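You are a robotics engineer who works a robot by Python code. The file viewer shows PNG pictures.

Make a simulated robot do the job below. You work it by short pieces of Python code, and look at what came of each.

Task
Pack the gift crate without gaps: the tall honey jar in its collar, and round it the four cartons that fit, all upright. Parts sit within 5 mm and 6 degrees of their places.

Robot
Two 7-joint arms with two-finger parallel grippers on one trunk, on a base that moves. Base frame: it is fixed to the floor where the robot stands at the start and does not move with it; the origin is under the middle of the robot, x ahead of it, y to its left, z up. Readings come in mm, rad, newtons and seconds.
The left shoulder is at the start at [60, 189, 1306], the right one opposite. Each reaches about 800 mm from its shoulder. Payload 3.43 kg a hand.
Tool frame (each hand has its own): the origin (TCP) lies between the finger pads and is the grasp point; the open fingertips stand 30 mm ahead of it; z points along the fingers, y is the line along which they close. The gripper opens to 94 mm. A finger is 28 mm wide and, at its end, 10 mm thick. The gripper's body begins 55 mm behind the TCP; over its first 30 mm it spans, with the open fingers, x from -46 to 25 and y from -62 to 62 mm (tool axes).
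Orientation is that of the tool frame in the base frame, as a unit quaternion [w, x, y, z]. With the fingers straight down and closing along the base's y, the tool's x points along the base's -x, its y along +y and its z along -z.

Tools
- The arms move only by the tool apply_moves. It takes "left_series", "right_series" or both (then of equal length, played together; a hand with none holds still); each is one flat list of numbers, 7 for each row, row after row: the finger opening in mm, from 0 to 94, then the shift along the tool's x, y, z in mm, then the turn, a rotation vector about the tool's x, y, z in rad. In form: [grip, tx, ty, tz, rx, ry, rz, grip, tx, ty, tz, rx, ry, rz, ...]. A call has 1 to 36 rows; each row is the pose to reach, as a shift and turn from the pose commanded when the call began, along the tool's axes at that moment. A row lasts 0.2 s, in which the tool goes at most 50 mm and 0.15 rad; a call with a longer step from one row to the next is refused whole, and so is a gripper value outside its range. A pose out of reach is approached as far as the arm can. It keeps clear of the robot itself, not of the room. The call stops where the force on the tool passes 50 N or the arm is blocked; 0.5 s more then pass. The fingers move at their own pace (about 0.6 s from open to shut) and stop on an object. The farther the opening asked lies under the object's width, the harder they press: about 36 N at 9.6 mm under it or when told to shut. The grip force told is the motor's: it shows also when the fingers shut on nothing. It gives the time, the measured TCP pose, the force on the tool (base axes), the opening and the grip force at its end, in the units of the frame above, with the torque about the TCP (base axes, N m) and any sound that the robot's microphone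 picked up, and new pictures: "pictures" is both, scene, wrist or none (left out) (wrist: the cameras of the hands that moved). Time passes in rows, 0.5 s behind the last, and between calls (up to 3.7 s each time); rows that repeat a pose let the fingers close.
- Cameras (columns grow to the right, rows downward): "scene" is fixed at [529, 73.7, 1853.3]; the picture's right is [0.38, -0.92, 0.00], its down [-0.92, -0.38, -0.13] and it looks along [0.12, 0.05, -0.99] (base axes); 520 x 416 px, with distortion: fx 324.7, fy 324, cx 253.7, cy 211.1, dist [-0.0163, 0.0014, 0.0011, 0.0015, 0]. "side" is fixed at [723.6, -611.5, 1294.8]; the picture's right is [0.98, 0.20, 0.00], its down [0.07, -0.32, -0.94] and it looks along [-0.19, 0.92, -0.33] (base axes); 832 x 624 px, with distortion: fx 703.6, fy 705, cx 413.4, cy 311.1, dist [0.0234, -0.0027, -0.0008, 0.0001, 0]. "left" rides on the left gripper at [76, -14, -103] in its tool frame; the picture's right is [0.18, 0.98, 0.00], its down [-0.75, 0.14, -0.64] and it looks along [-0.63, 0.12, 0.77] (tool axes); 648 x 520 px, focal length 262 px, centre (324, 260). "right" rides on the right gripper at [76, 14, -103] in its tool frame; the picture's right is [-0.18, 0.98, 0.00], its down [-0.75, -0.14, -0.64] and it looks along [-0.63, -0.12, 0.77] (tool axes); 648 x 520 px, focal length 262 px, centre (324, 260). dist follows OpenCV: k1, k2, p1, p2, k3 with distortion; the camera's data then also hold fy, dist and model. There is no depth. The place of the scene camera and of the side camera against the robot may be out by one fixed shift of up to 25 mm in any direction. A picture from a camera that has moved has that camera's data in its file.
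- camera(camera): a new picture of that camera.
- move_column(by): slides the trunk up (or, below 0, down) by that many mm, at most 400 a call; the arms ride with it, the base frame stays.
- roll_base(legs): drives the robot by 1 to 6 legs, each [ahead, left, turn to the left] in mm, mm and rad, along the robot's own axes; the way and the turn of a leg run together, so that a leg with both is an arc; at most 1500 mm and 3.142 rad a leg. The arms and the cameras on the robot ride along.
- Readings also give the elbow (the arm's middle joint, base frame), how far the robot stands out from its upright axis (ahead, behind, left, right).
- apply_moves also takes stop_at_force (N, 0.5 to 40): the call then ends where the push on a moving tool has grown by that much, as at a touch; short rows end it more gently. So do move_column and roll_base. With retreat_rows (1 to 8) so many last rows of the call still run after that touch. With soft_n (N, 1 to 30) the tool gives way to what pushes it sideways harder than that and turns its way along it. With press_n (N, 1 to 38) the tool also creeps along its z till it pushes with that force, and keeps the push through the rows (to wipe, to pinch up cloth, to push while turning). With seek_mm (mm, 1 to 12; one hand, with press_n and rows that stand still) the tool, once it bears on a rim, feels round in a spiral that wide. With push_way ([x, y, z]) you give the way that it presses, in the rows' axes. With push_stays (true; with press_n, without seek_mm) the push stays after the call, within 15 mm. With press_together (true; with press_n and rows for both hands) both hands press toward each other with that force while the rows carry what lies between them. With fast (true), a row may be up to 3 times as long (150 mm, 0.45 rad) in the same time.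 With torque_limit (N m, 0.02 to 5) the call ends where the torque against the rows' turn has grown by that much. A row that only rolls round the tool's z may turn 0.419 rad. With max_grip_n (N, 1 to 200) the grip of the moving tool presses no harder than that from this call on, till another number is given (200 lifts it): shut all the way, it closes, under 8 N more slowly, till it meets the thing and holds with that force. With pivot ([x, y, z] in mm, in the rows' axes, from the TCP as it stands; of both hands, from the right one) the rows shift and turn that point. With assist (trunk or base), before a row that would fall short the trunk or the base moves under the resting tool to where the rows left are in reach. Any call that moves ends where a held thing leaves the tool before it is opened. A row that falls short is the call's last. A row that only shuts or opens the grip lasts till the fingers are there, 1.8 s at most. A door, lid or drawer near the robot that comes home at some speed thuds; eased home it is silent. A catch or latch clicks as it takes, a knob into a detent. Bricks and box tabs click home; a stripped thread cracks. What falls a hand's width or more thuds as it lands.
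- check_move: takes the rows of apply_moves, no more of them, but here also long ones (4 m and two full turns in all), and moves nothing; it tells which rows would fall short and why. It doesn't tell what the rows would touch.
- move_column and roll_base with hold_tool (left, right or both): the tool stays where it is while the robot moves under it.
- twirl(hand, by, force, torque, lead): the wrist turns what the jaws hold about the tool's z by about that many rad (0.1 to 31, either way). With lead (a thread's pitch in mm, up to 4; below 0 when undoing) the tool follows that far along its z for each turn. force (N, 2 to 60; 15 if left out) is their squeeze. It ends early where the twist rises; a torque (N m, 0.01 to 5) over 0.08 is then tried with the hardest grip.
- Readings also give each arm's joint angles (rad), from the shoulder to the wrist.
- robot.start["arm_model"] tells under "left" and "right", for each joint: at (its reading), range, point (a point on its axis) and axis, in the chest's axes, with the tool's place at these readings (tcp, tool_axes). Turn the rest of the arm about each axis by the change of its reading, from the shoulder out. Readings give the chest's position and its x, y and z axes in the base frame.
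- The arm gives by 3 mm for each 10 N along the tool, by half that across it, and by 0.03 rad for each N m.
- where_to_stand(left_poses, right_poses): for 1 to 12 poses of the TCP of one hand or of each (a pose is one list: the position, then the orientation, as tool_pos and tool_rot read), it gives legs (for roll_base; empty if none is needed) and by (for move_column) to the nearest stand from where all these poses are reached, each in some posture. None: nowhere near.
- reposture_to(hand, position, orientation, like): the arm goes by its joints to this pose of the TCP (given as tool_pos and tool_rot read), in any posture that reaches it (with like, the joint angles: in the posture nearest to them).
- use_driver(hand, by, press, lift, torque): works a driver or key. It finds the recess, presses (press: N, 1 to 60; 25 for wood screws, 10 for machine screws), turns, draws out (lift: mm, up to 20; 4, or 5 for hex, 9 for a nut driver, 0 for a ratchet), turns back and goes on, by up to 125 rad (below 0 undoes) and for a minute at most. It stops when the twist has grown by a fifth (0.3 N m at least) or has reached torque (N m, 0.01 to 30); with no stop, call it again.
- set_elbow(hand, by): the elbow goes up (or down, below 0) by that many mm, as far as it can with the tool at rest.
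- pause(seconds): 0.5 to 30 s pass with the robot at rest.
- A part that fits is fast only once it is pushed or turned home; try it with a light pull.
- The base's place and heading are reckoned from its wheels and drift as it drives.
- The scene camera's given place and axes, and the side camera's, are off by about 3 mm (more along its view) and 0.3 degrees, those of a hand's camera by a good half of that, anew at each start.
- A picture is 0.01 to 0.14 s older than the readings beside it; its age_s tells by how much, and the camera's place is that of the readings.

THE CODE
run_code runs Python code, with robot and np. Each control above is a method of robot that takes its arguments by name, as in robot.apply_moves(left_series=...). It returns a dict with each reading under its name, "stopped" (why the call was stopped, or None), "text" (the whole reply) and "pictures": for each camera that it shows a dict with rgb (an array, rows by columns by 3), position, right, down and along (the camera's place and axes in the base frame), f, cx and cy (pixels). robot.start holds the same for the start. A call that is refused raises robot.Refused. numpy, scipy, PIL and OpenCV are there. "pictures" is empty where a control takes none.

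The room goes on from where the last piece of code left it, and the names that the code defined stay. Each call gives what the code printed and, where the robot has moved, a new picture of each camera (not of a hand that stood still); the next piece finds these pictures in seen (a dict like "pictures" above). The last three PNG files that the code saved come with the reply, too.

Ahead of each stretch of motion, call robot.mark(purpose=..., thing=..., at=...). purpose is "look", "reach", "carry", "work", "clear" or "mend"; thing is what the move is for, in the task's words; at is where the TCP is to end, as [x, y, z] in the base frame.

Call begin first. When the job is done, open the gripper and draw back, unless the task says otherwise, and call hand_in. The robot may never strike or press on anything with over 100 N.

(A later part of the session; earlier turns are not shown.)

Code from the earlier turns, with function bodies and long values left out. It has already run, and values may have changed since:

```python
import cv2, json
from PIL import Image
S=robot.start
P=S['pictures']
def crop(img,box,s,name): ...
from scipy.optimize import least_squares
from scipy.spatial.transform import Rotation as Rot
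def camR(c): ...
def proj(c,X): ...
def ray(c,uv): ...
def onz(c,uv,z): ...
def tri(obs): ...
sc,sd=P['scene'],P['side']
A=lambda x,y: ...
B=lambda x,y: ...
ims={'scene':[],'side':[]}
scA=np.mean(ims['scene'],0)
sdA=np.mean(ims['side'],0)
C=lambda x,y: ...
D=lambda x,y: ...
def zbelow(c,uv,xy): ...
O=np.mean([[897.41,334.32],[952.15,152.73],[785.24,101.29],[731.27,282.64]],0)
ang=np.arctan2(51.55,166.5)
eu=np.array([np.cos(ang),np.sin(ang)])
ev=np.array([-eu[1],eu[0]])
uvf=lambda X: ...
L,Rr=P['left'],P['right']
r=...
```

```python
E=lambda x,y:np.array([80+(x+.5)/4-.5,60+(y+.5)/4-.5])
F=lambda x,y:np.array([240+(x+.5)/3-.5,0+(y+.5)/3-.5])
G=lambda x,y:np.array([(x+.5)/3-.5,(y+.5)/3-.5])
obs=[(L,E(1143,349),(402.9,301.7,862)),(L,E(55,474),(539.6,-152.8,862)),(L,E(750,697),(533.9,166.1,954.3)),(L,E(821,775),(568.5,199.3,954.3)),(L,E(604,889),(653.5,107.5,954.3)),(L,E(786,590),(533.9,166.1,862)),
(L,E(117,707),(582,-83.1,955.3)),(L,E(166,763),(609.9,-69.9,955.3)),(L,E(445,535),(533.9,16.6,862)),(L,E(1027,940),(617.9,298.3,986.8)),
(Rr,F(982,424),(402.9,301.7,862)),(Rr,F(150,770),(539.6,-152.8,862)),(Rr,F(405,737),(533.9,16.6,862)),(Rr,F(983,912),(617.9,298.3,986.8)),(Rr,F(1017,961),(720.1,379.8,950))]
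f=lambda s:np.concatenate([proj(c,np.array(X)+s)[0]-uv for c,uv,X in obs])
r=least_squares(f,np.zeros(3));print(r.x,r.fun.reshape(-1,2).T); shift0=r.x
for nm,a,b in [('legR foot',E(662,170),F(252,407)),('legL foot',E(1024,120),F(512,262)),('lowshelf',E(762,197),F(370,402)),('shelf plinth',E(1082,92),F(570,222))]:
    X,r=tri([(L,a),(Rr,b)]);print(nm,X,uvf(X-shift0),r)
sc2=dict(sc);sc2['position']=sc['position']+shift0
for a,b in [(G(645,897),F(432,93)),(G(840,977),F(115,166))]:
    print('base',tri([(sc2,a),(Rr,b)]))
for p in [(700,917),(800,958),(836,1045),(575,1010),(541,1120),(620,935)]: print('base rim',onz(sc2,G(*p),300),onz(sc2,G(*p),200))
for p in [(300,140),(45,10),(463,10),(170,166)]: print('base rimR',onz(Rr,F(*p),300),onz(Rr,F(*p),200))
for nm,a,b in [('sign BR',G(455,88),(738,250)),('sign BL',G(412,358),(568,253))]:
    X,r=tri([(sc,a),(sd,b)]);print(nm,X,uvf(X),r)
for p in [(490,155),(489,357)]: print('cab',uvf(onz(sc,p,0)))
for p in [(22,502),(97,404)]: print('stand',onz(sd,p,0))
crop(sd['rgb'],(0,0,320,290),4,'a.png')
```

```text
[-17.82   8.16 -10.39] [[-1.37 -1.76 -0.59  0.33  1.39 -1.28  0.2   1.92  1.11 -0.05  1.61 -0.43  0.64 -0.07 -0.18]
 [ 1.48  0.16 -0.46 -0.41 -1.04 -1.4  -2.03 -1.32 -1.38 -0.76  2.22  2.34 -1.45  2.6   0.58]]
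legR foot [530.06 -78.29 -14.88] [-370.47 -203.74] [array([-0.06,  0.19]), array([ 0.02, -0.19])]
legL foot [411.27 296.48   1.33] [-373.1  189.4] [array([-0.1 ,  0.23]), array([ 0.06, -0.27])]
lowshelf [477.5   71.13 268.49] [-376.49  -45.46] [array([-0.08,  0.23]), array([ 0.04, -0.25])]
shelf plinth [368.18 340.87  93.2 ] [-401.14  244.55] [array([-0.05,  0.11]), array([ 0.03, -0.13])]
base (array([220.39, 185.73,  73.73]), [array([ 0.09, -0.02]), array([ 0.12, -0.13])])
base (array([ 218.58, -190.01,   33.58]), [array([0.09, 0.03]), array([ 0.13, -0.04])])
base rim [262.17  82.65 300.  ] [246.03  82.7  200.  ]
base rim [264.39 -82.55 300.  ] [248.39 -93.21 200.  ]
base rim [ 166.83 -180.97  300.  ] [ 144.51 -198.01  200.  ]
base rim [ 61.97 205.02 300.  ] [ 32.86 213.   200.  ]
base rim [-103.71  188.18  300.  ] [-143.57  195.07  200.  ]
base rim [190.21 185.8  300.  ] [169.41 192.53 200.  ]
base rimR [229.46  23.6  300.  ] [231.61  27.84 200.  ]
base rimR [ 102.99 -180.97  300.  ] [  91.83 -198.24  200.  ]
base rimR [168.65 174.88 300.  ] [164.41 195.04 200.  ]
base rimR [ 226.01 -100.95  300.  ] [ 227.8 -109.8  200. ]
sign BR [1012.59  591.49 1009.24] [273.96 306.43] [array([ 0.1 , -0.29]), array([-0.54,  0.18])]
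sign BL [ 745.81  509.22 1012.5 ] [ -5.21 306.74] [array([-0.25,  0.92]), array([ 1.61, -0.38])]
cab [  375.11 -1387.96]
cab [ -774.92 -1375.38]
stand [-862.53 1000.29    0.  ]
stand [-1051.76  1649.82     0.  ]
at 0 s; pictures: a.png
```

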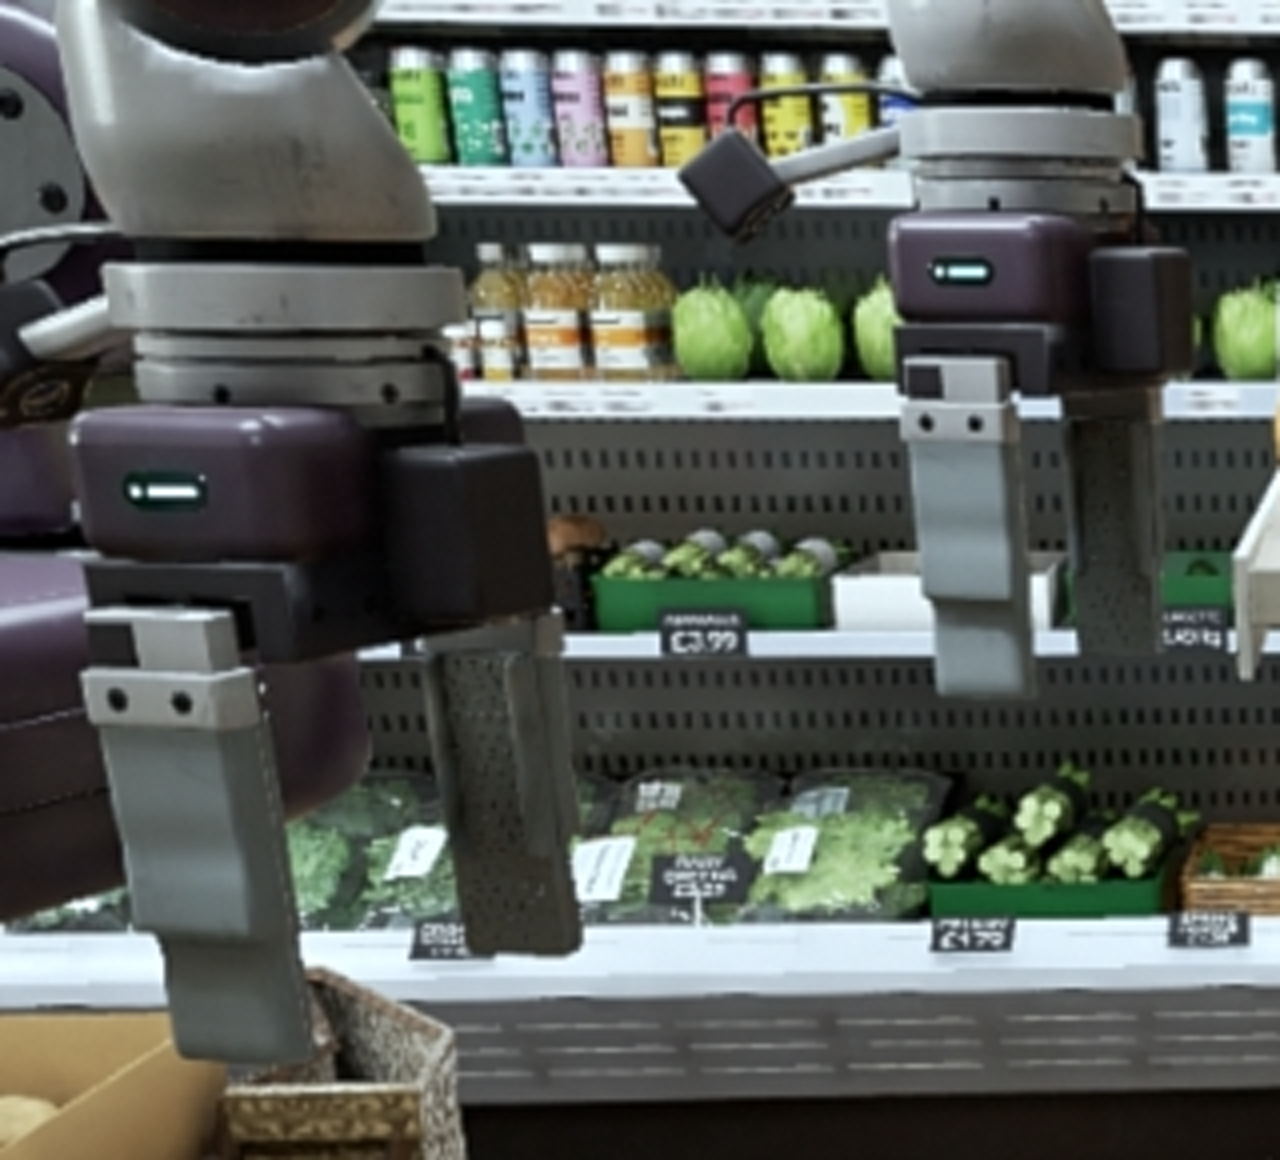

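```python
def Rz(a): c,s=np.cos(a),np.sin(a); return np.array([[c,-s,0],[s,c,0],[0,0,1]])
def T_(R,p): T=np.eye(4);T[:3,:3]=R;T[:3,3]=p;return T
def ap(T,X): return np.array(X,float)@T[:3,:3].T+T[:3,3]
M={'tz':862.}
init={'orange':(572.1,-26.3,-64.5,111,31,93.3),'green':(593.7,137,-47.1,125,47.5,92.2),'red':(719.9,7.2,-88.9,117.7,56.2,95.2),'blue':(868.6,55.3,6.05,102.4,55,97),'purple':(782.2,371.4,10.3,118.7,38.8,88)}
for k,v in init.items():
    for n,x in zip(['x','y','a','L','W','H'],v): M[k+'.'+n]=float(x)
    M[k+'.z']=0.;M[k+'.rx']=0.;M[k+'.ry']=0.
M.update({'c.x':O[0],'c.y':O[1],'c.a':17.2,'c.U':154.,'c.V':170.,'c.w':10.,'c.H':51.3,'c.f':6.5,'k.u':-7.5,'k.v':8.5,'k.U':71.5,'k.V':71.5,'k.H':30.7,'k.r':31.,'j.x':617.9,'j.y':298.3,'j.z':0.,'j.H':124.8,'j.rl':26.,'j.r':29.})
def carT(M,k): return T_(Rz(np.radians(M[k+'.a']))@Rot.from_rotvec(np.radians([M[k+'.rx'],M[k+'.ry'],0])).as_matrix(),[M[k+'.x'],M[k+'.y'],M['tz']+M[k+'.z']])
def crT(M): return T_(Rz(np.radians(M['c.a'])),[M['c.x'],M['c.y'],M['tz']])
def boxedges(lo,hi):
    c=[(lo[0],lo[1]),(hi[0],lo[1]),(hi[0],hi[1]),(lo[0],hi[1])];e=[]
    for i in range(4):
        a,b=c[i],c[(i+1)%4]
        e+=[((*a,hi[2]),(*b,hi[2])),((*a,lo[2]),(*a,hi[2])),((*a,lo[2]),(*b,lo[2]))]
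    return np.array(e,float)
def geom(M,cpos):
    Ed={};So=[]
    for k in init:
        T=carT(M,k);h=np.array([M[k+'.L']/2,M[k+'.W']/2,M[k+'.H']]);lo=-h*[1,1,0]
        Ed[k]=ap(T,boxedges(lo,h));So.append((T,lo,h))
    T=crT(M);U,V,w,H=M['c.U']/2,M['c.V']/2,M['c.w'],M['c.H']
    e=boxedges([-U-w,-V-w,12],[U+w,V+w,H]);Ed['cout']=ap(T,e[[0,1,3,4,6,7,9,10]])
    Ed['cin']=ap(T,boxedges([-U,-V,M['c.f']],[U,V,H]))
    for lo,hi in [([-U-w,-V-w,0],[-U,V+w,H]),([U,-V-w,0],[U+w,V+w,H]),([-U,-V-w,0],[U,-V,H]),([-U,V,0],[U,V+w,H])]: So.append((T,np.array(lo),np.array(hi)))
    lo=np.array([M['k.u']-M['k.U']/2,M['k.v']-M['k.V']/2,M['c.f']]);hi=np.array([M['k.u']+M['k.U']/2,M['k.v']+M['k.V']/2,M['k.H']])
    Ed['collar']=ap(T,boxedges(lo,hi));So.append((T,lo,hi))
    t=np.linspace(0,2*np.pi,33)
    def circ(x,y,z,r): p=np.stack([x+r*np.cos(t),y+r*np.sin(t),z+0*t],1);return np.stack([p[:-1],p[1:]],1)
    Ed['hole']=ap(T,circ(M['k.u'],M['k.v'],M['k.H'],M['k.r']*1.004))
    jz=M['tz']+M['j.z'];jc=np.array([M['j.x'],M['j.y']])
    Ed['lid']=circ(*jc,jz+M['j.H'],M['j.rl']*1.004)
    d=cpos[:2]-jc;a0=np.arctan2(d[1],d[0]);es=[]
    for r,z0,z1 in [(M['j.r'],8,92),(M['j.rl'],M['j.H']-13,M['j.H']-2)]:
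        da=np.arccos(min(.99,r/np.linalg.norm(d)))
        for s in(1,-1):
            p=jc+r*np.array([np.cos(a0+s*da),np.sin(a0+s*da)]);es.append([[*p,jz+z0],[*p,jz+z1]])
    Ed['jar']=np.array(es)
    for a in (0,np.pi/6,np.pi/3): So.append((T_(Rz(a),[*jc,jz]),np.array([-20.,-20,0]),np.array([20,20,M['j.H']-1])))
    return Ed,So
def visible(X,cpos,So,eps=.25):
    ok=np.ones(len(X),bool)
    for T,lo,hi in So:
        Ti=np.linalg.inv(T);p=ap(Ti,X);c=ap(Ti,cpos);d=c-p;d[np.abs(d)<1e-9]=1e-9
        t0=(lo+eps-p)/d;t1=(hi-eps-p)/d
        a=np.minimum(t0,t1).max(1);b=np.maximum(t0,t1).min(1)
        ok&=~((a<b)&(b>0)&(a<1))
    return ok
def adj(c,d):
    c=dict(c);R=camR(c);c['position']=np.array(c['position'])+R.T@np.array(d[:3])
    R2=Rot.from_rotvec(np.radians(d[3:6])).as_matrix()@R;c['right'],c['down'],c['along']=R2;return c
def measure(img,c,M,keys=None,rng=2.,step=2.5,mask=None,extra=[],thr=6):
    Ed,So=geom(M,c['position']);So=So+extra;out=[]
    img=img.astype(float)
    s=np.arange(-rng-1,rng+1.01,.25)
    for k,es in Ed.items():
        if keys and k not in keys: continue
        for i,(a,b) in enumerate(es):
            if min((a-c['position'])@c['along'],(b-c['position'])@c['along'])<15: continue
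            pa,pb=proj(c,[a,b]);ln=np.linalg.norm(pb-pa)
            if k in('hole','lid'): ts=np.array([.5])
            else:
                if ln<7: continue
                ts=np.linspace(2.5/ln,1-2.5/ln,int(min(40,max(2,ln/step))))
            X=a+ts[:,None]*(b-a);ok=visible(X,c['position'],So);uv=proj(c,X)
            tg=(pb-pa)/ln;n=np.array([-tg[1],tg[0]])
            for t,p,o in zip(ts,uv,ok):
                if not o or not(6<p[0]<img.shape[1]-6 and 6<p[1]<img.shape[0]-6): continue
                if mask is not None and mask[int(p[1]),int(p[0])]: continue
                q=p+s[:,None,None]*n+np.array([-1,0,1])[None,:,None]*tg
                pr=cv2.remap(img.astype(np.float32) if img.dtype!=np.float32 else img,q[...,0].astype(np.float32),q[...,1].astype(np.float32),cv2.INTER_CUBIC).mean(1);img=img.astype(np.float32,copy=False)
                g=np.linalg.norm(pr[4:]-pr[:-4],axis=1);ss=s[2:-2];j=np.argmax(g)
                if j<2 or j>len(g)-3 or g[j]<thr: continue
                co=np.polyfit(ss[j-2:j+3],g[j-2:j+3],2)
                if co[0]>=0: continue
                off=np.clip(-co[1]/2/co[0],ss[j]-.25,ss[j]+.25)
                out.append((k,i,t,p+off*n,n,min(1,g[j]/30)))
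    return out
def resid(ms,c,M):
    Ed,_=geom(M,c['position'])
    X=np.array([Ed[k][i,0]*(1-t)+Ed[k][i,1]*t for k,i,t,*_ in ms])
    return ((proj(c,X)-np.array([m[3] for m in ms]))*np.array([m[4] for m in ms])).sum(1)*np.array([m[5] for m in ms])
def fit(M,views,free,prior={},iters=3,rngs=None,verbose=True):
    M=dict(M)
    for it in range(iters):
        mss=[measure(v['img'],v['cam'](M),M,v.get('keys'),(rngs[it] if rngs else 1.5)*v.get('rs',1),mask=v.get('mask'),extra=v.get('extra',[])) for v in views]
        def f(x):
            m=dict(M);m.update(zip(free,x))
            return np.concatenate([resid(ms,v['cam'](m),m)/.4*v.get('w',1) for ms,v in zip(mss,views) if ms]+[[(m[k]-p[0])/p[1] for k,p in prior.items() if k in free]])
        x0=np.array([M[k] for k in free])
        r=least_squares(lambda d:f(x0+d),np.zeros(len(free)),loss='soft_l1',f_scale=1.,max_nfev=15)
        M.update(zip(free,x0+r.x))
    sdv=np.sqrt(np.diag(np.linalg.pinv(r.jac.T@r.jac)))
    if verbose:
        print([(len(ms),round(float(np.median(np.abs(resid(ms,v['cam'](M),M)))),2)) for ms,v in zip(mss,views) if ms])
        print('  '.join(f'{k}={M[k]:.2f}({s:.2f})' for k,s in zip(free,sdv)))
    return M,mss
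def overlay(img,c,M,box,s,name,ms=None,extra=[],gain=1):
    x0,y0,x1,y1=box
    im=cv2.resize(np.clip(img[y0:y1,x0:x1]*float(gain),0,255).astype(np.uint8),None,fx=s,fy=s,interpolation=cv2.INTER_CUBIC)
    Ed,So=geom(M,c['position']);So=So+extra
    for k,es in Ed.items():
        for a,b in es:
            X=a+np.linspace(0,1,max(2,int(np.linalg.norm(b-a)/2)))[:,None]*(b-a)
            X=X[((X-c['position'])@c['along']>10)]
            if not len(X): continue
            for p in proj(c,X)[visible(X,c['position'],So)]:
                q=(p-[x0,y0]+.5)*s-.5
                if abs(q).max()<1e4: cv2.circle(im,(int(round(q[0])),int(round(q[1]))),1,(0,255,255),-1)
    for m in ms or []:
        q=(m[3]-[x0,y0]+.5)*s-.5;cv2.circle(im,(int(round(q[0])),int(round(q[1]))),1,(255,0,0),-1)
    Image.fromarray(im).save(name)
ck=lambda n:[f'{n}.{i}' for i in range(6)]
for n in('sc','sd','lw','rw'):
    for k in ck(n): M[k]=0.
camsc=lambda M:adj(sc,[M[k] for k in ck('sc')]);camsd=lambda M:adj(sd,[M[k] for k in ck('sd')])
pri={}
for n,s in(('sc',1),('sd',1),('lw',.55),('rw',.55)):
    for k,x in zip(ck(n),[2,2,4,.2,.2,.2]): pri[k]=(0,x*s)
free=['tz']+[k+'.'+n for k in init for n in 'xyaLWH']+[k for k in M if k[:2] in('c.','k.','j.') and k!='j.z']+ck('sc')+ck('sd')
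import time;t0=time.time()
V0=[dict(img=scA,cam=camsc),dict(img=sdA,cam=camsd)]
M1,mss=fit(M,V0,free,pri,rngs=[2,1.5,1.25]);print(time.time()-t0)
overlay(scA,camsc(M1),M1,(160,90,350,290),6,'a.png',mss[0]);overlay(sdA,camsd(M1),M1,(330,280,800,580),3,'b.png',mss[1])
```

```text
[(563, 0.17), (1406, 0.15)]
tz=856.62(3.60)  orange.x=565.29(4.75)  orange.y=-21.15(3.92)  orange.a=-64.04(0.18)  orange.L=112.04(0.88)  orange.W=31.62(0.25)  orange.H=94.74(0.71)  green.x=586.48(4.85)  green.y=144.20(4.32)  green.a=-47.77(0.19)  green.L=127.84(0.97)  green.W=47.61(0.37)  green.H=92.61(0.69)  red.x=714.08(4.94)  red.y=13.59(4.00)  red.a=-88.33(0.18)  red.L=120.44(0.90)  red.W=55.45(0.41)  red.H=96.70(0.72)  blue.x=862.71(5.36)  blue.y=61.49(4.15)  blue.a=7.19(0.20)  blue.L=103.12(0.75)  blue.W=56.32(0.45)  blue.H=98.54(0.73)  purple.x=775.00(5.35)  purple.y=382.43(5.59)  purple.a=10.96(0.28)  purple.L=119.44(0.91)  purple.W=41.62(0.45)  purple.H=88.19(0.66)  c.x=835.29(5.37)  c.y=226.10(4.80)  c.a=16.79(0.18)  c.U=155.45(1.15)  c.V=172.67(1.28)  c.w=9.33(0.12)  c.H=51.47(0.41)  c.f=7.40(0.28)  k.u=-8.34(0.22)  k.v=7.38(0.36)  k.U=71.61(0.62)  k.V=72.55(0.66)  k.H=31.06(0.34)  k.r=30.99(0.27)  j.x=610.08(5.01)  j.y=308.05(4.96)  j.H=125.28(0.97)  j.rl=26.87(0.27)  j.r=30.02(0.25)  sc.0=1.01(2.34)  sc.1=-3.82(4.95)  sc.2=-3.18(5.09)  sc.3=0.55(0.12)  sc.4=0.60(0.20)  sc.5=0.17(0.17)  sd.0=-4.26(4.99)  sd.1=0.65(2.14)  sd.2=5.83(5.36)  sd.3=0.05(0.04)  sd.4=0.05(0.16)  sd.5=0.05(0.06)
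10.764693260192871
at 0 s; pictures: a.png, b.png
```

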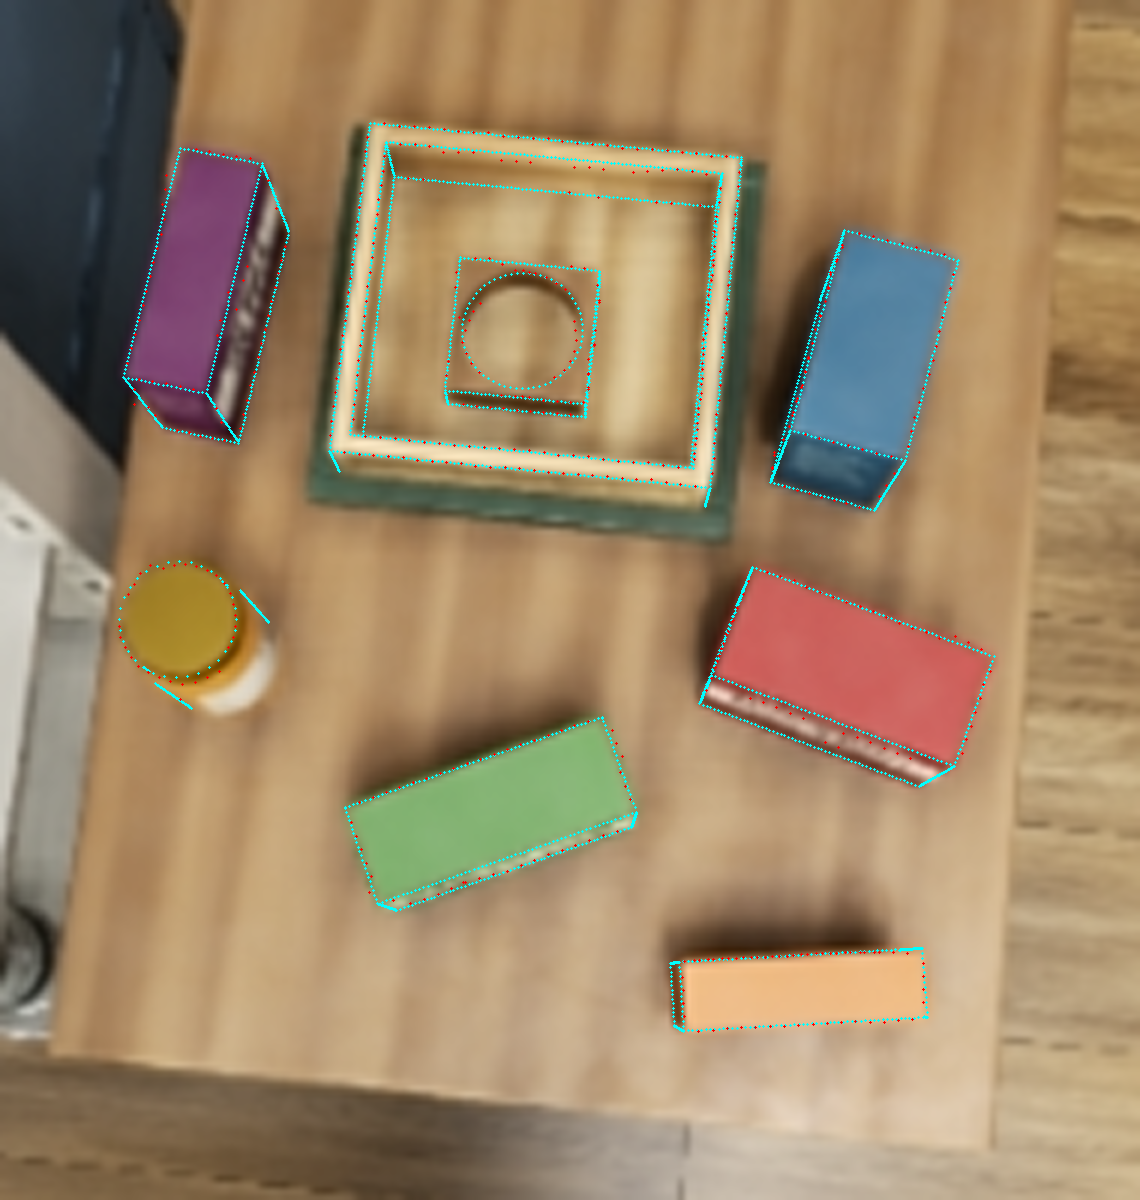

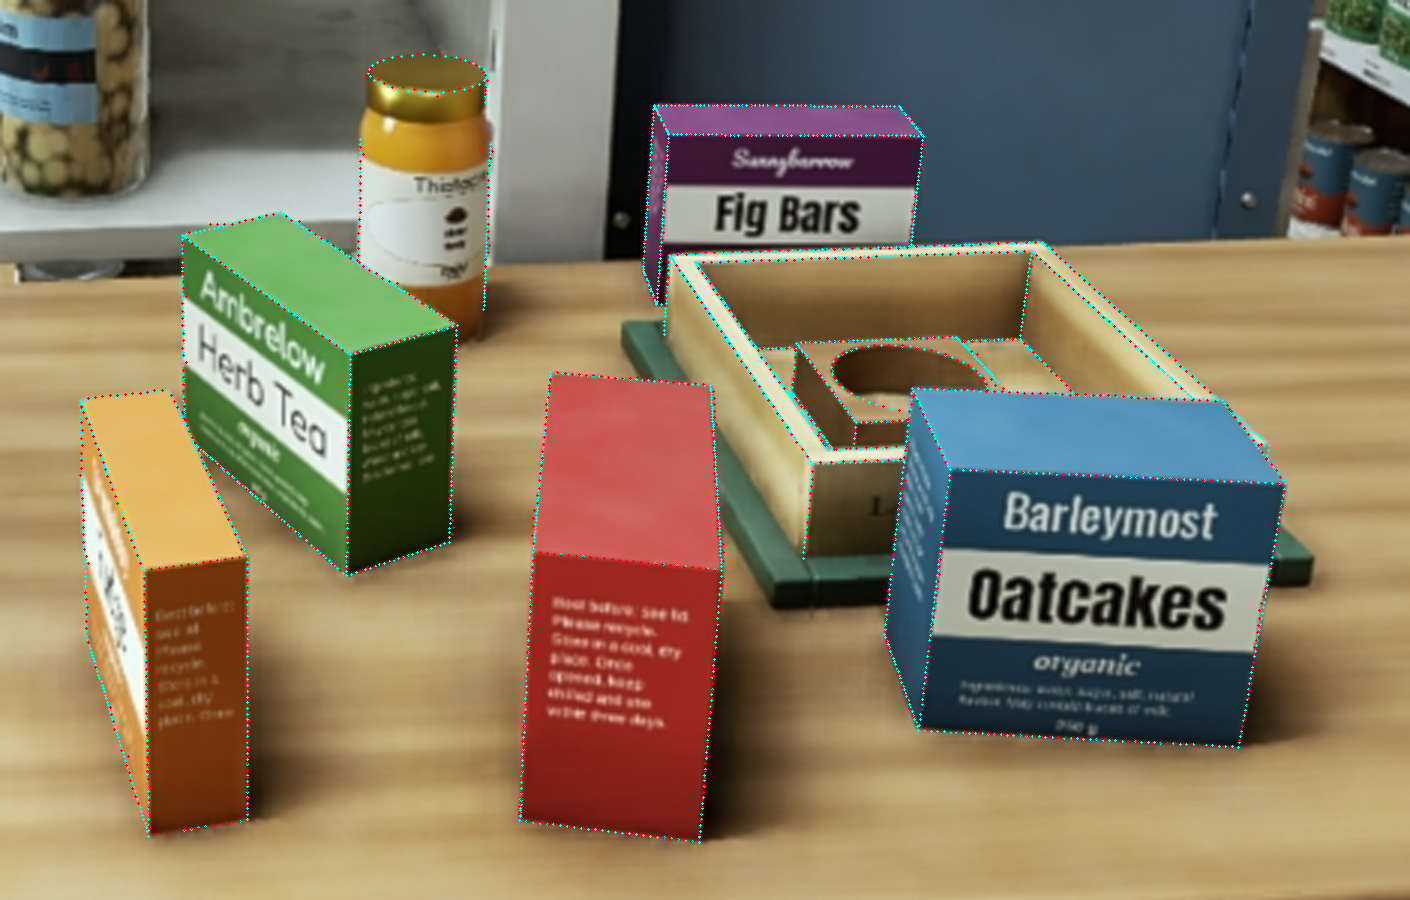

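```python
def quat(R): q=Rot.from_matrix(R).as_quat();return [q[3],q[0],q[1],q[2]]
def qR(q): return Rot.from_quat([q[1],q[2],q[3],q[0]]).as_matrix()
Rdown=np.diag([-1.,1,-1])
def Rd(yaw): return Rz(np.radians(yaw))@Rdown   # yaw 0: camera toward base -x
uvb=lambda u,v,z:np.array([*(O+u*eu+v*ev),z])+shift0
tg={'o_pick':(np.array([572,-26,950])+shift0,-64.5),'o_put':(uvb(-61,29,956),-73),'p_pick':(np.array([782,371,945])+shift0,10.5),'p_put':(uvb(17,65,951),17),
'g_pick':(np.array([594,137,950])+shift0,-47.5),'g_put':(uvb(52,-21,956),-73),'b_pick':(np.array([869,55,955])+shift0,7),'b_put':(uvb(-25,-57,961),17),'j_pick':(np.array([618,298,990])+shift0,17),'j_put':(uvb(-8,8,997),17)}
poses=[[*p,*quat(Rd(a))] for p,a in tg.values()]
print(robot.where_to_stand(left_poses=poses)['text'])
print(robot.where_to_stand(right_poses=poses)['text'])
AM=S['arm_model']['left'];lim=np.array(AM['range'])
def fk(q,am=AM):
    T=np.eye(4);pts=[]
    for a,p,d in zip(am['axis'],am['point'],np.array(q)-am['at']):
        p=np.array(p);pts.append(ap(T,p));R=Rot.from_rotvec(np.array(a)/np.linalg.norm(a)*d).as_matrix();T=T@T_(R,p-R@p)
    return T@T_(np.array(am['tool_axes']).T,am['tcp']),np.array(pts)
def ik(Tc,q0):
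    def f(q):
        T,_=fk(q);return np.r_[T[:3,3]-Tc[:3,3],300*Rot.from_matrix(T[:3,:3]@Tc[:3,:3].T).as_rotvec(),.5*(q-q0)]
    r=least_squares(f,np.clip(q0,lim[:,0]+.03,lim[:,1]-.03),bounds=(lim[:,0]+.02,lim[:,1]-.02));return r.x,np.linalg.norm(r.fun[:6])
for th,bu,bv in [(-85,-632,20),(-90,-625,50)]:
    Tb=T_(Rz(np.radians(17.2+th)),[*uvb(bu,bv,0)[:2],1305]);print('base',Tb[:3,3],'shoulder uv',uvf(ap(Tb,[59,188,0])-shift0),'corners',[uvf(ap(Tb,[x,200,0])-shift0) for x in(230,-230)])
    for k,(p,a) in tg.items():
        s=k
        for dz in(0,115):
            q,e=ik(np.linalg.inv(Tb)@T_(Rd(a),p+[0,0,dz]),np.array([1.4,.5,.3,1.6,0,.6,0]));s+=f'  {q} {e:.1f}'
        print(s)
```

```text
legs: [[150.0, 150.0, 0.0], [0.0, 0.0, -1.047]]
by: -100.0
legs: [[150.0, 75.0, 0.0], [0.0, 0.0, 1.571]]
by: -100.0
base [ 214.06   58.09 1305.  ] shoulder uv [-439.58  -22.4 ] corners [array([-412.73, -191.71]), array([-452.79,  266.55])]
o_pick  [ 0.61  0.55  1.01  1.97  0.   -0.39 -0.55] 0.0  [ 0.61  0.14  0.77  2.35  0.   -0.12 -0.55] 0.0
o_put  [ 1.62  0.87  0.5   1.53 -0.    0.24 -1.71] 0.0  [ 1.62  0.56  0.44  1.71 -0.    0.43 -1.71] 0.0
p_pick  [ 1.89  1.13  0.3   1.2  -0.    0.5  -0.53] 0.0  [ 1.89  0.84  0.29  1.37 -0.    0.65 -0.53] 0.0
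p_put  [ 1.67  1.11  0.31  1.22 -0.    0.5  -0.19] 0.0  [ 1.67  0.82  0.29  1.38 -0.    0.65 -0.19] 0.0
g_pick  [ 1.59  0.56  0.98  1.96  0.   -0.37 -1.23] 0.0  [ 1.59 -0.02  0.96  2.2  -0.62  0.   -0.61] 0.0
g_put  [ 1.49  1.19  0.24  1.11 -0.    0.6  -1.58] 0.0  [ 1.49  0.9   0.23  1.27 -0.    0.75 -1.58] 0.0
b_pick  [ 1.16  1.02  0.37  1.32 -0.    0.42  0.15] 0.0  [ 1.16  0.73  0.34  1.49 -0.    0.59  0.15] 0.0
b_put  [ 1.4   0.94  0.43  1.42 -0.    0.35  0.08] 0.0  [ 1.4   0.64  0.38  1.59 -0.    0.53  0.08] 0.0
j_pick  [ 2.07  0.71  0.46  1.96 -0.28  0.   -0.3 ] 0.0  [ 2.07  0.28  0.51  2.03 -0.    0.32 -0.58] 0.0
j_put  [ 1.55  0.88  0.39  1.43 -0.    0.45 -0.07] 0.0  [ 1.55  0.62  0.32  1.55 -0.    0.65 -0.07] 0.0
base [ 211.87   88.82 1305.  ] shoulder uv [-437.     -9.01] corners [array([-425.01, -180.01]), array([-424.99,  279.99])]
o_pick  [ 0.64  0.56  0.98  1.96  0.   -0.37 -0.5 ] 0.0  [ 0.64  0.16  0.76  2.33  0.   -0.1  -0.5 ] 0.0
o_put  [ 1.67  0.86  0.51  1.54 -0.    0.23 -1.67] 0.0  [ 1.67  0.55  0.44  1.72 -0.    0.42 -1.67] 0.0
p_pick  [ 1.96  1.11  0.32  1.23 -0.    0.48 -0.5 ] 0.0  [ 1.96  0.81  0.31  1.4  -0.    0.62 -0.5 ] 0.0
p_put  [ 1.73  1.09  0.32  1.24 -0.    0.48 -0.16] 0.0  [ 1.73  0.8   0.3   1.4  -0.    0.64 -0.16] 0.0
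g_pick  [ 1.6   0.56  0.99  1.97  0.   -0.38 -1.16] 0.0  [ 1.6  -0.04  0.98  2.2  -0.58  0.   -0.58] 0.0
g_put  [ 1.55  1.18  0.25  1.12 -0.    0.59 -1.55] 0.0  [ 1.55  0.89  0.24  1.28 -0.    0.74 -1.55] 0.0
b_pick  [ 1.21  1.03  0.37  1.31 -0.    0.43  0.18] 0.0  [ 1.21  0.74  0.33  1.48 -0.    0.6   0.18] 0.0
b_put  [ 1.45  0.93  0.43  1.43 -0.    0.35  0.11] 0.0  [ 1.45  0.64  0.38  1.59 -0.    0.53  0.11] 0.0
j_pick  [ 2.12  0.63  0.6   1.91 -0.27  0.   -0.28] 0.0  [ 2.12  0.26  0.52  2.07 -0.    0.3  -0.55] 0.0
j_put  [ 1.61  0.87  0.39  1.44 -0.    0.44 -0.04] 0.0  [ 1.61  0.61  0.32  1.56 -0.    0.64 -0.04] 0.0
at 0 s; pictures: scene, side
```

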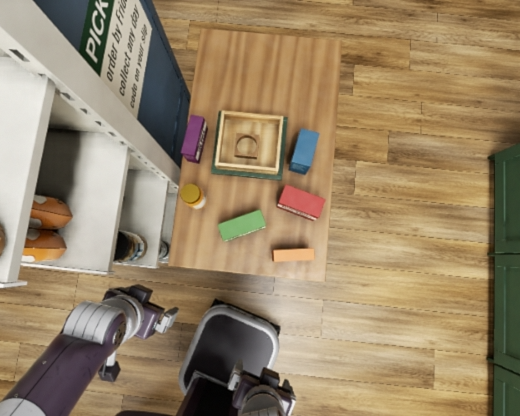

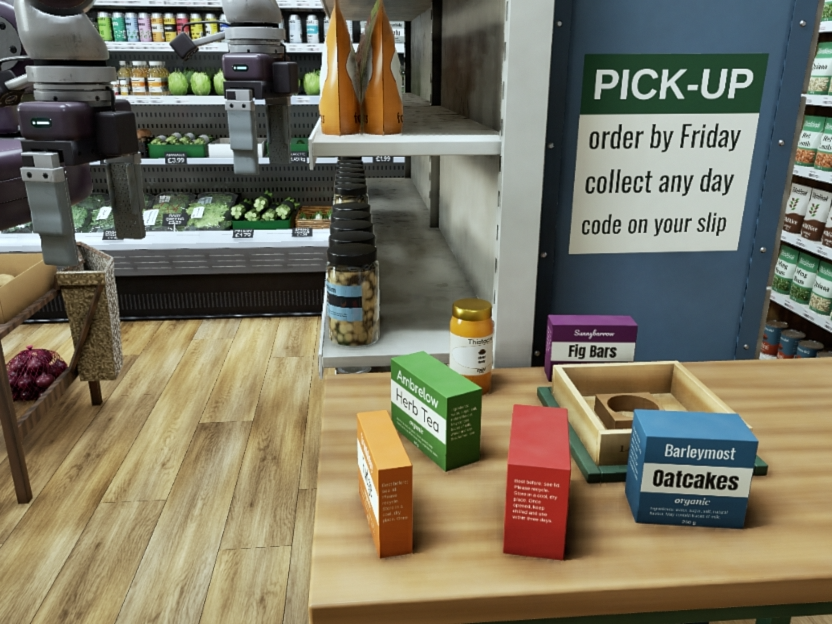

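```python
th=np.radians(17.2-80);goal=uvb(-650,30,0)[:2]-np.array(S['robot x, y, heading'][:2])
def arcM(t): return np.array([[np.sin(t),-(1-np.cos(t))],[1-np.cos(t),np.sin(t)]])
al=np.linalg.solve(arcM(th)/th,goal);print(goal,al)
mx=-1e9
for t in np.linspace(0,1,11):
    p=arcM(th*t)/th@al;T=T_(Rz(th*t),[*p,0])
    c=[uvf(ap(T,x)-shift0) for x in([225,195,0],[-225,195,0],[388,299,0],[60,279,0])];mx=max(mx,c[0][0]);print(round(t,1),c)
print(mx)
if mx<-395:
    robot.mark(purpose='reach',thing='orange carton',at=[561,-133,1191])
    r=robot.roll_base(legs=[[float(al[0]),float(al[1]),float(th)]]);print(r['text']);last=r
```

```text
[193.01  63.42] [138.53 162.71]
0.0 [array([-581.06,  147.55]), array([-1010.92,   280.64]), array([-394.59,  198.69]), array([-713.83,  276.59])]
0.1 [array([-550.96,  127.45]), array([-963.69,  306.76]), array([-360.02,  157.88]), array([-668.82,  270.24])]
0.2 [array([-523.24,  104.17]), array([-913.88,  327.56]), array([-330.12,  113.54]), array([-624.78,  259.  ])]
0.3 [array([-498.24,   78.01]), array([-862.09,  342.78]), array([-305.24,   66.19]), array([-582.23,  243.01])]
0.4 [array([-476.24,   49.26]), array([-808.95,  352.25]), array([-285.7 ,   16.41]), array([-541.68,  222.46])]
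0.5 [array([-457.53,   18.28]), array([-755.1 ,  355.85]), array([-271.72,  -35.22]), array([-503.62,  197.6 ])]
0.6 [array([-442.31,  -14.56]), array([-701.17,  353.53]), array([-263.47,  -88.06]), array([-468.52,  168.73])]
0.7 [array([-430.78,  -48.86]), array([-647.82,  345.33]), array([-261.06, -141.49]), array([-436.78,  136.19])]
0.8 [array([-423.07,  -84.23]), array([-595.69,  331.35]), array([-264.5 , -194.86]), array([-408.79,  100.37])]
0.9 [array([-419.27, -120.22]), array([-545.4 ,  311.74]), array([-273.75, -247.54]), array([-384.88,   61.71])]
1.0 [array([-419.44, -156.42]), array([-497.55,  286.75]), array([-288.72, -298.89]), array([-365.35,   20.66])]
-419.2715261208504
time: 3.0
left_tool_pos: [558.7, -129.1, 1191.6]
left_tool_rot: [-0.002, 0.522, 0.853, 0.0]
left_wrist_force: [-0.9, -0.4, -0.2]
left_moment: [-0.04, 0.02, -0.01]
left_opening: 94.1
left_finger_force: 0.0
left_joint angles: [0.168, 0.12, 0.208, 2.222, 0.0, 0.593, -0.168]
left_elbow: [445.2, 16.5, 1603.0]
right_tool_pos: [294.3, -202.8, 1149.9]
right_tool_rot: [-0.002, 0.521, 0.853, 0.0]
right_wrist_force: [0.7, -0.8, 0.8]
right_moment: [0.0, 0.03, 0.02]
right_opening: 94.3
right_finger_force: 0.2
right_joint angles: [-0.613, 0.131, 0.372, 2.203, 0.0, 0.438, 0.613]
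right_elbow: [163.8, -135.0, 1586.1]
trunk travel left (down, up): [-878.0, 112.0]
robot x, y, heading: [192.5, 63.8, -1.096]
stands out: [389.0, 264.0, 300.0, 278.0]
chest position: [193.9, 64.3, 1304.6]
chest axes: [[0.4564, -0.8898, -0.0016], [0.8898, 0.4564, -0.0016], [0.0022, -0.0007, 1.0]]
at 3 s; pictures: scene, right, left, side
```

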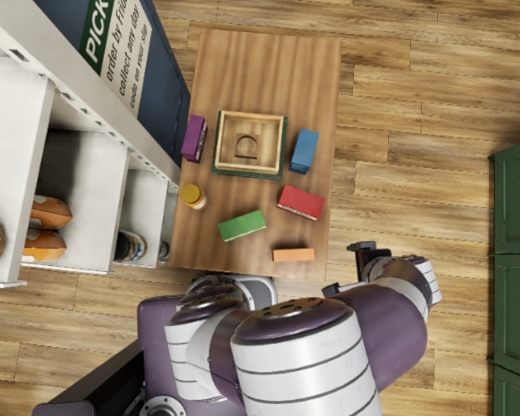

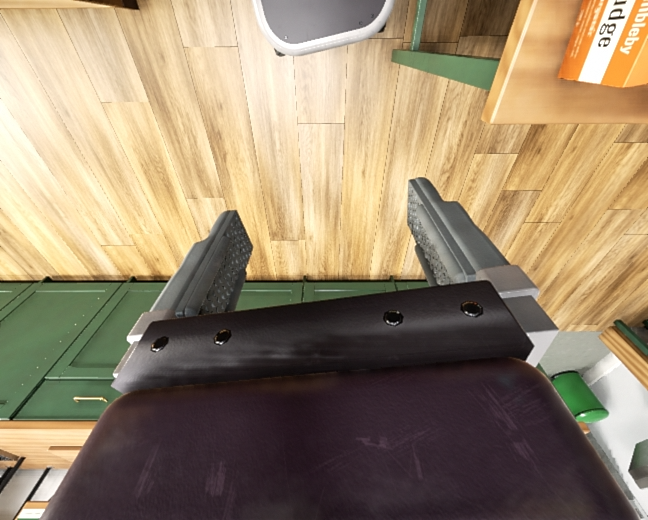

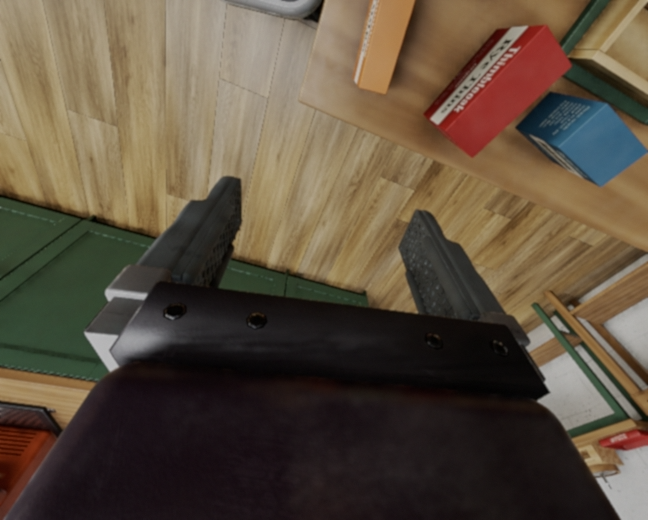

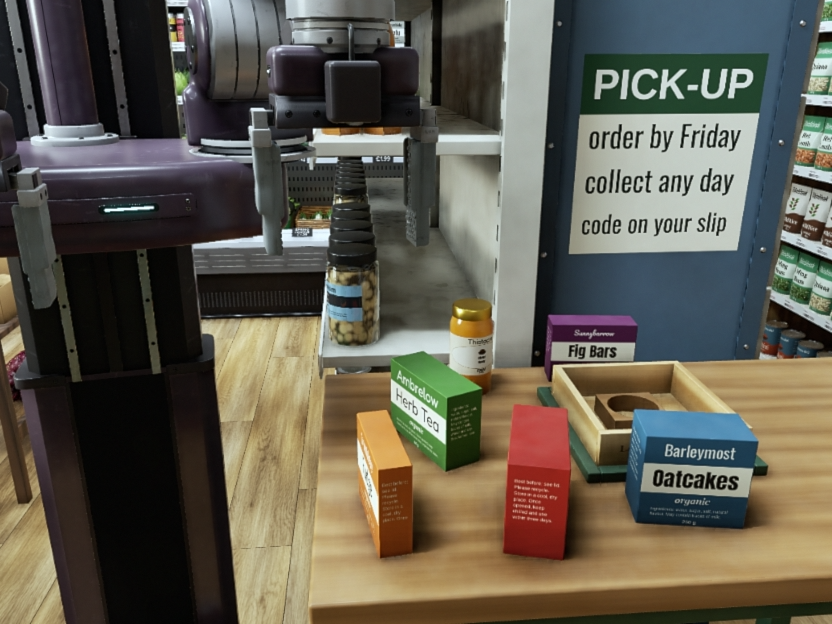

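```python
def xf(c,T):
    c=dict(c);c['position']=ap(T,c['position'])
    for k in('right','down','along'): c[k]=T[:3,:3]@np.array(c[k])
    return c
def GT(M,n):
    d=[M[k] for k in ck(n)];R=Rot.from_rotvec(np.radians(d[3:])).as_matrix();p0=np.array([750,150,900.])
    return T_(R,p0-R@p0+d[:3])
camsc=lambda M:xf(adj(sc,[M[k] for k in ck('sc')]),GT(M,'G'))
camsd=lambda M:xf(adj(sd,[M[k] for k in ck('sd')]),GT(M,'G'))
def fit(M,views,free,prior={},iters=3,rngs=None,verbose=True,show=None):
    M=dict(M)
    if rngs: iters=len(rngs)
    for it in range(iters):
        vm=lambda v,m:(v['sub'](m) if 'sub' in v else m)
        mss=[measure(v['img'],v['cam'](M),vm(v,M),v.get('keys'),(rngs[it] if rngs and not v.get('old') else 1.5),mask=v.get('mask'),extra=v.get('extra',[]),thr=v.get('thr',6)) for v in views]
        def f(x):
            m=dict(M);m.update(zip(free,x));o=[]
            for ms,v in zip(mss,views):
                if ms:
                    e=resid(ms,v['cam'](m),vm(v,m))/.4;o.append(e*np.sqrt(2/(1+np.sqrt(1+e*e)))*v.get('w',.5))
            return np.concatenate(o+[[(m[k]-p[0])/p[1] for k,p in prior.items() if k in free]])
        x0=np.array([M[k] for k in free])
        r=least_squares(lambda d:f(x0+d),np.zeros(len(free)),method='lm',max_nfev=6*(len(free)+1),ftol=1e-4)
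        M.update(zip(free,x0+r.x))
    sdv=np.sqrt(np.diag(np.linalg.pinv(r.jac.T@r.jac)))
    if verbose:
        print([(len(ms),round(float(np.median(np.abs(resid(ms,v['cam'](M),vm(v,M))))),2)) for ms,v in zip(mss,views) if ms])
        print('  '.join(f'{k}={M[k]:.2f}({s:.2f})' for k,s in zip(free,sdv) if show is None or k.split('.')[0] in show))
    return M,mss
def toolT(r,h='left'): return T_(qR(r[h+'_tool_rot']),r[h+'_tool_pos'])
def handS(r,h='left'):
    T=toolT(r,h);o=r[h+'_opening']/2;A_=np.array
    return [(T,A_([-16,o-2,-56]),A_([16,o+18,32])),(T,A_([-16,-o-18,-56]),A_([16,-o+2,32])),(T,A_([-48,-64,-85]),A_([19,64,-52])),(T,A_([-48,-50,-260]),A_([30,50,-70]))]
M2=dict(M1)
for n in('sc','sd','G','G0'):
    for k in ck(n): M2[k]=0.
for k in list(init)+['c','j']:
    M2[k+'.x']=M[k+'.x']+shift0[0];M2[k+'.y']=M[k+'.y']+shift0[1]
M2['tz']=862+shift0[2]
for i in range(3): M2[f'G.{i}']=shift0[i]
for k,s in zip(ck('G'),[25,25,25,.15,.15,1.5]): pri[k]=(0,s)
for k,s in zip(ck('G0'),[10,10,.5,.08,.08,1.5]): pri[k]=(0,s)
s1=dict(seen);r1=last
overlay(s1['left']['rgb'],s1['left'],M2,(290,0,648,220),4,'a.png',gain=1.3)
overlay(s1['right']['rgb'],s1['right'],M2,(480,0,648,130),5,'b.png')
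```

```text
at 3 s; pictures: a.png, b.png
```

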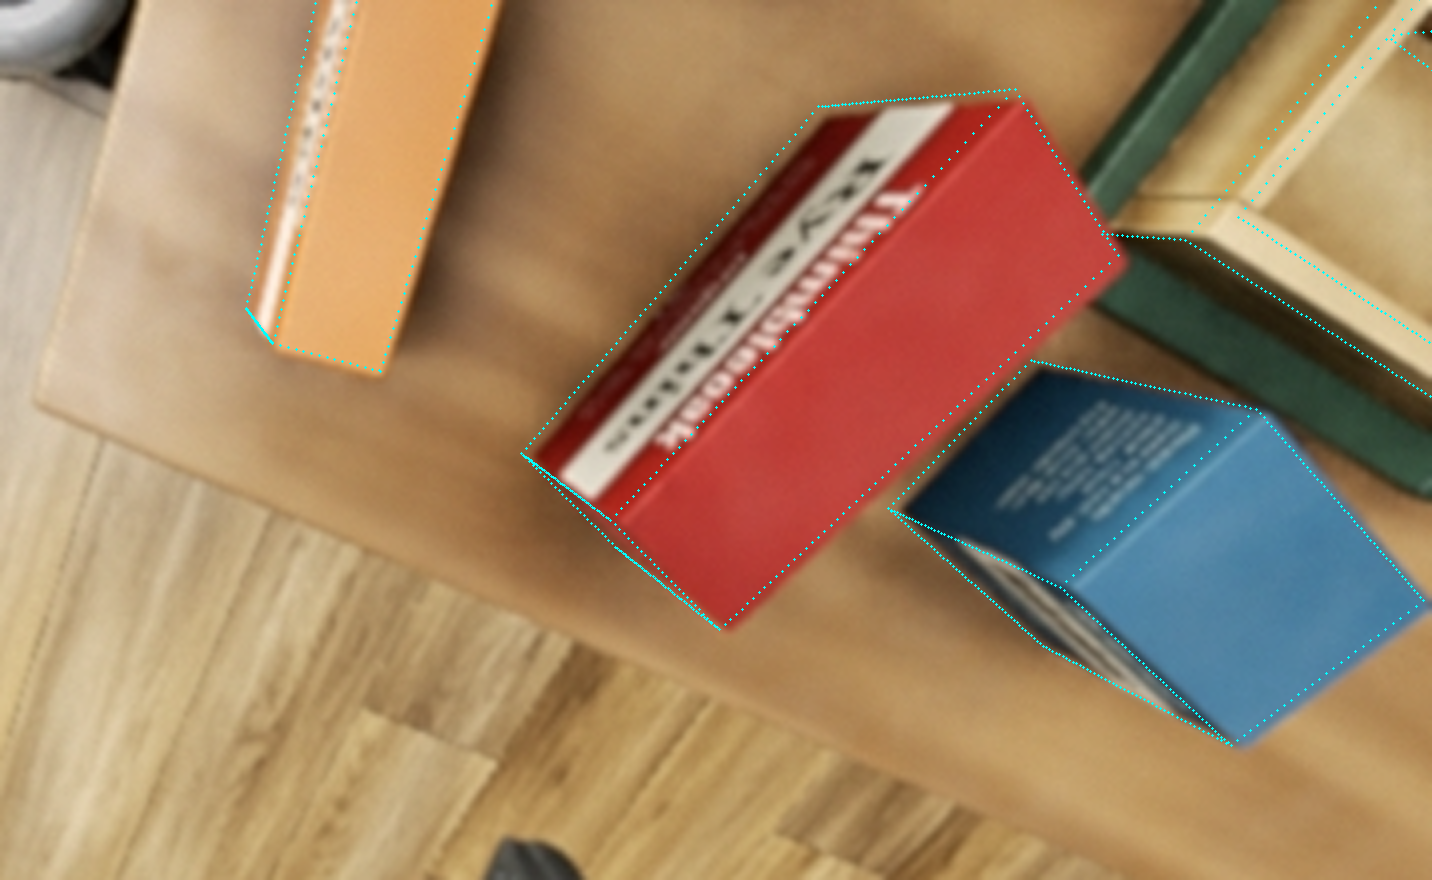

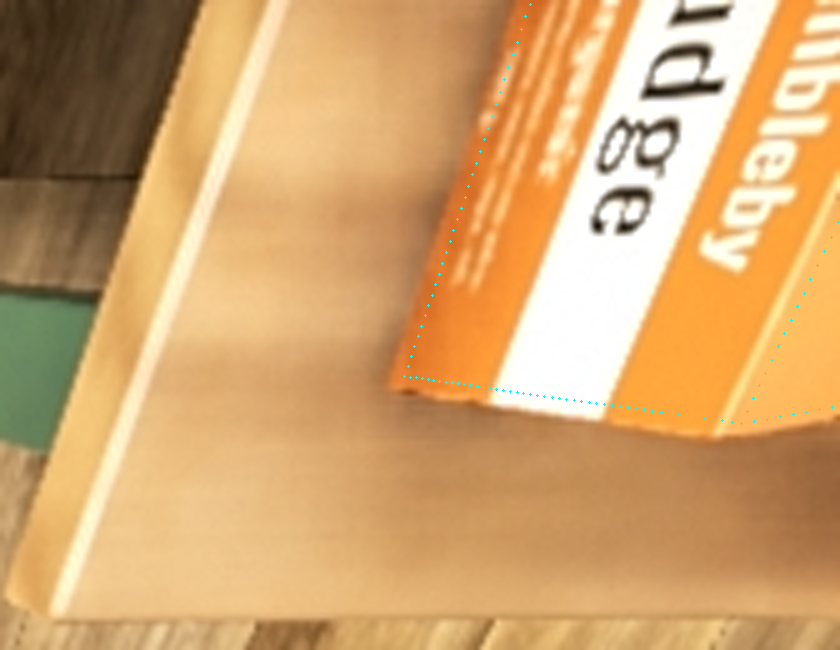

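```python
def wview(pic,r,h='left',G0=False,**kw):
    n=h[0]+'w'
    cam=(lambda M:xf(adj(pic,[M[k] for k in ck(n)]),GT(M,'G0'))) if G0 else (lambda M:adj(pic,[M[k] for k in ck(n)]))
    return dict(img=pic['rgb'],cam=cam,extra=handS(r,h),**kw)
vL1=wview(s1['left'],r1,keys=['orange','red','blue','cout','cin']);vR1=wview(s1['right'],r1,'right',keys=['orange'])
vL0=wview(P['left'],S,G0=True,keys=['orange','green','jar','lid']);vR0=wview(P['right'],S,'right',G0=True,keys=['orange','jar','lid'])
for v in V0: v['old']=True
V0[0]['w']=.35
allfree=free+ck('G')+ck('G0')+ck('lw')+ck('rw')
t0=time.time()
M3,mss=fit(M2,V0+[vL1,vL0,vR0],allfree,pri,rngs=[3.5,2,1.5]);print(time.time()-t0)
overlay(vL1['img'],vL1['cam'](M3),M3,(290,0,648,220),4,'a.png',mss[2],gain=1.3)
overlay(vR1['img'],vR1['cam'](M3),M3,(480,0,648,130),5,'b.png')
overlay(vL0['img'],vL0['cam'](M3),M3,(90,170,400,320),4,'c.png',mss[3],gain=1.3)
```

```text
[(270, 0.4), (436, 0.28), (493, 0.16), (156, 0.25), (118, 0.29)]
tz=856.95(2.23)  orange.x=556.37(1.08)  orange.y=-18.78(1.15)  orange.a=-64.00(0.32)  orange.L=113.39(0.81)  orange.W=30.07(0.30)  orange.H=89.24(0.64)  green.x=578.94(1.34)  green.y=145.33(1.58)  green.a=-48.61(0.39)  green.L=129.74(0.94)  green.W=48.89(0.54)  green.H=87.59(0.68)  red.x=702.92(1.47)  red.y=13.89(1.25)  red.a=-88.68(0.20)  red.L=118.41(0.63)  red.W=55.73(0.40)  red.H=93.83(0.69)  blue.x=849.32(2.05)  blue.y=61.47(1.45)  blue.a=7.03(0.18)  blue.L=102.72(0.58)  blue.W=55.09(0.33)  blue.H=95.95(0.53)  purple.x=764.51(2.16)  purple.y=376.28(2.58)  purple.a=11.14(1.10)  purple.L=117.29(1.90)  purple.W=39.08(1.28)  purple.H=82.95(1.09)  c.x=824.35(2.10)  c.y=226.45(2.02)  c.a=16.87(0.17)  c.U=155.30(0.99)  c.V=172.70(1.20)  c.w=9.13(0.20)  c.H=46.99(0.74)  c.f=1.91(0.98)  k.u=-10.05(0.82)  k.v=3.50(1.31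)  k.U=70.72(1.12)  k.V=67.49(1.81)  k.H=30.67(0.98)  k.r=28.81(0.72)  j.x=600.07(1.58)  j.y=306.76(2.14)  j.H=122.74(0.99)  j.rl=26.94(0.52)  j.r=29.45(0.41)  sc.0=-0.67(1.75)  sc.1=0.93(1.74)  sc.2=-1.32(3.15)  sc.3=0.08(0.12)  sc.4=0.12(0.12)  sc.5=0.14(0.16)  sd.0=1.01(1.43)  sd.1=2.44(1.54)  sd.2=6.77(2.56)  sd.3=-0.05(0.10)  sd.4=-0.03(0.11)  sd.5=0.36(0.08)  G.0=0.00(25.00)  G.1=0.00(25.00)  G.2=0.00(25.00)  G.3=0.00(0.15)  G.4=0.00(0.15)  G.5=0.00(1.50)  G0.0=2.86(1.61)  G0.1=1.28(1.69)  G0.2=0.19(0.48)  G0.3=-0.03(0.08)  G0.4=0.04(0.08)  G0.5=-0.32(0.22)  lw.0=0.14(0.92)  lw.1=0.48(0.88)  lw.2=2.04(1.32)  lw.3=-0.13(0.08)  lw.4=0.18(0.08)  lw.5=0.06(0.08)  rw.0=-0.41(0.98)  rw.1=0.43(0.91)  rw.2=-3.18(1.54)  rw.3=0.01(0.10)  rw.4=0.04(0.10)  rw.5=-0.02(0.09)
10.132791757583618
at 3 s; pictures: a.png, b.png, c.png
```

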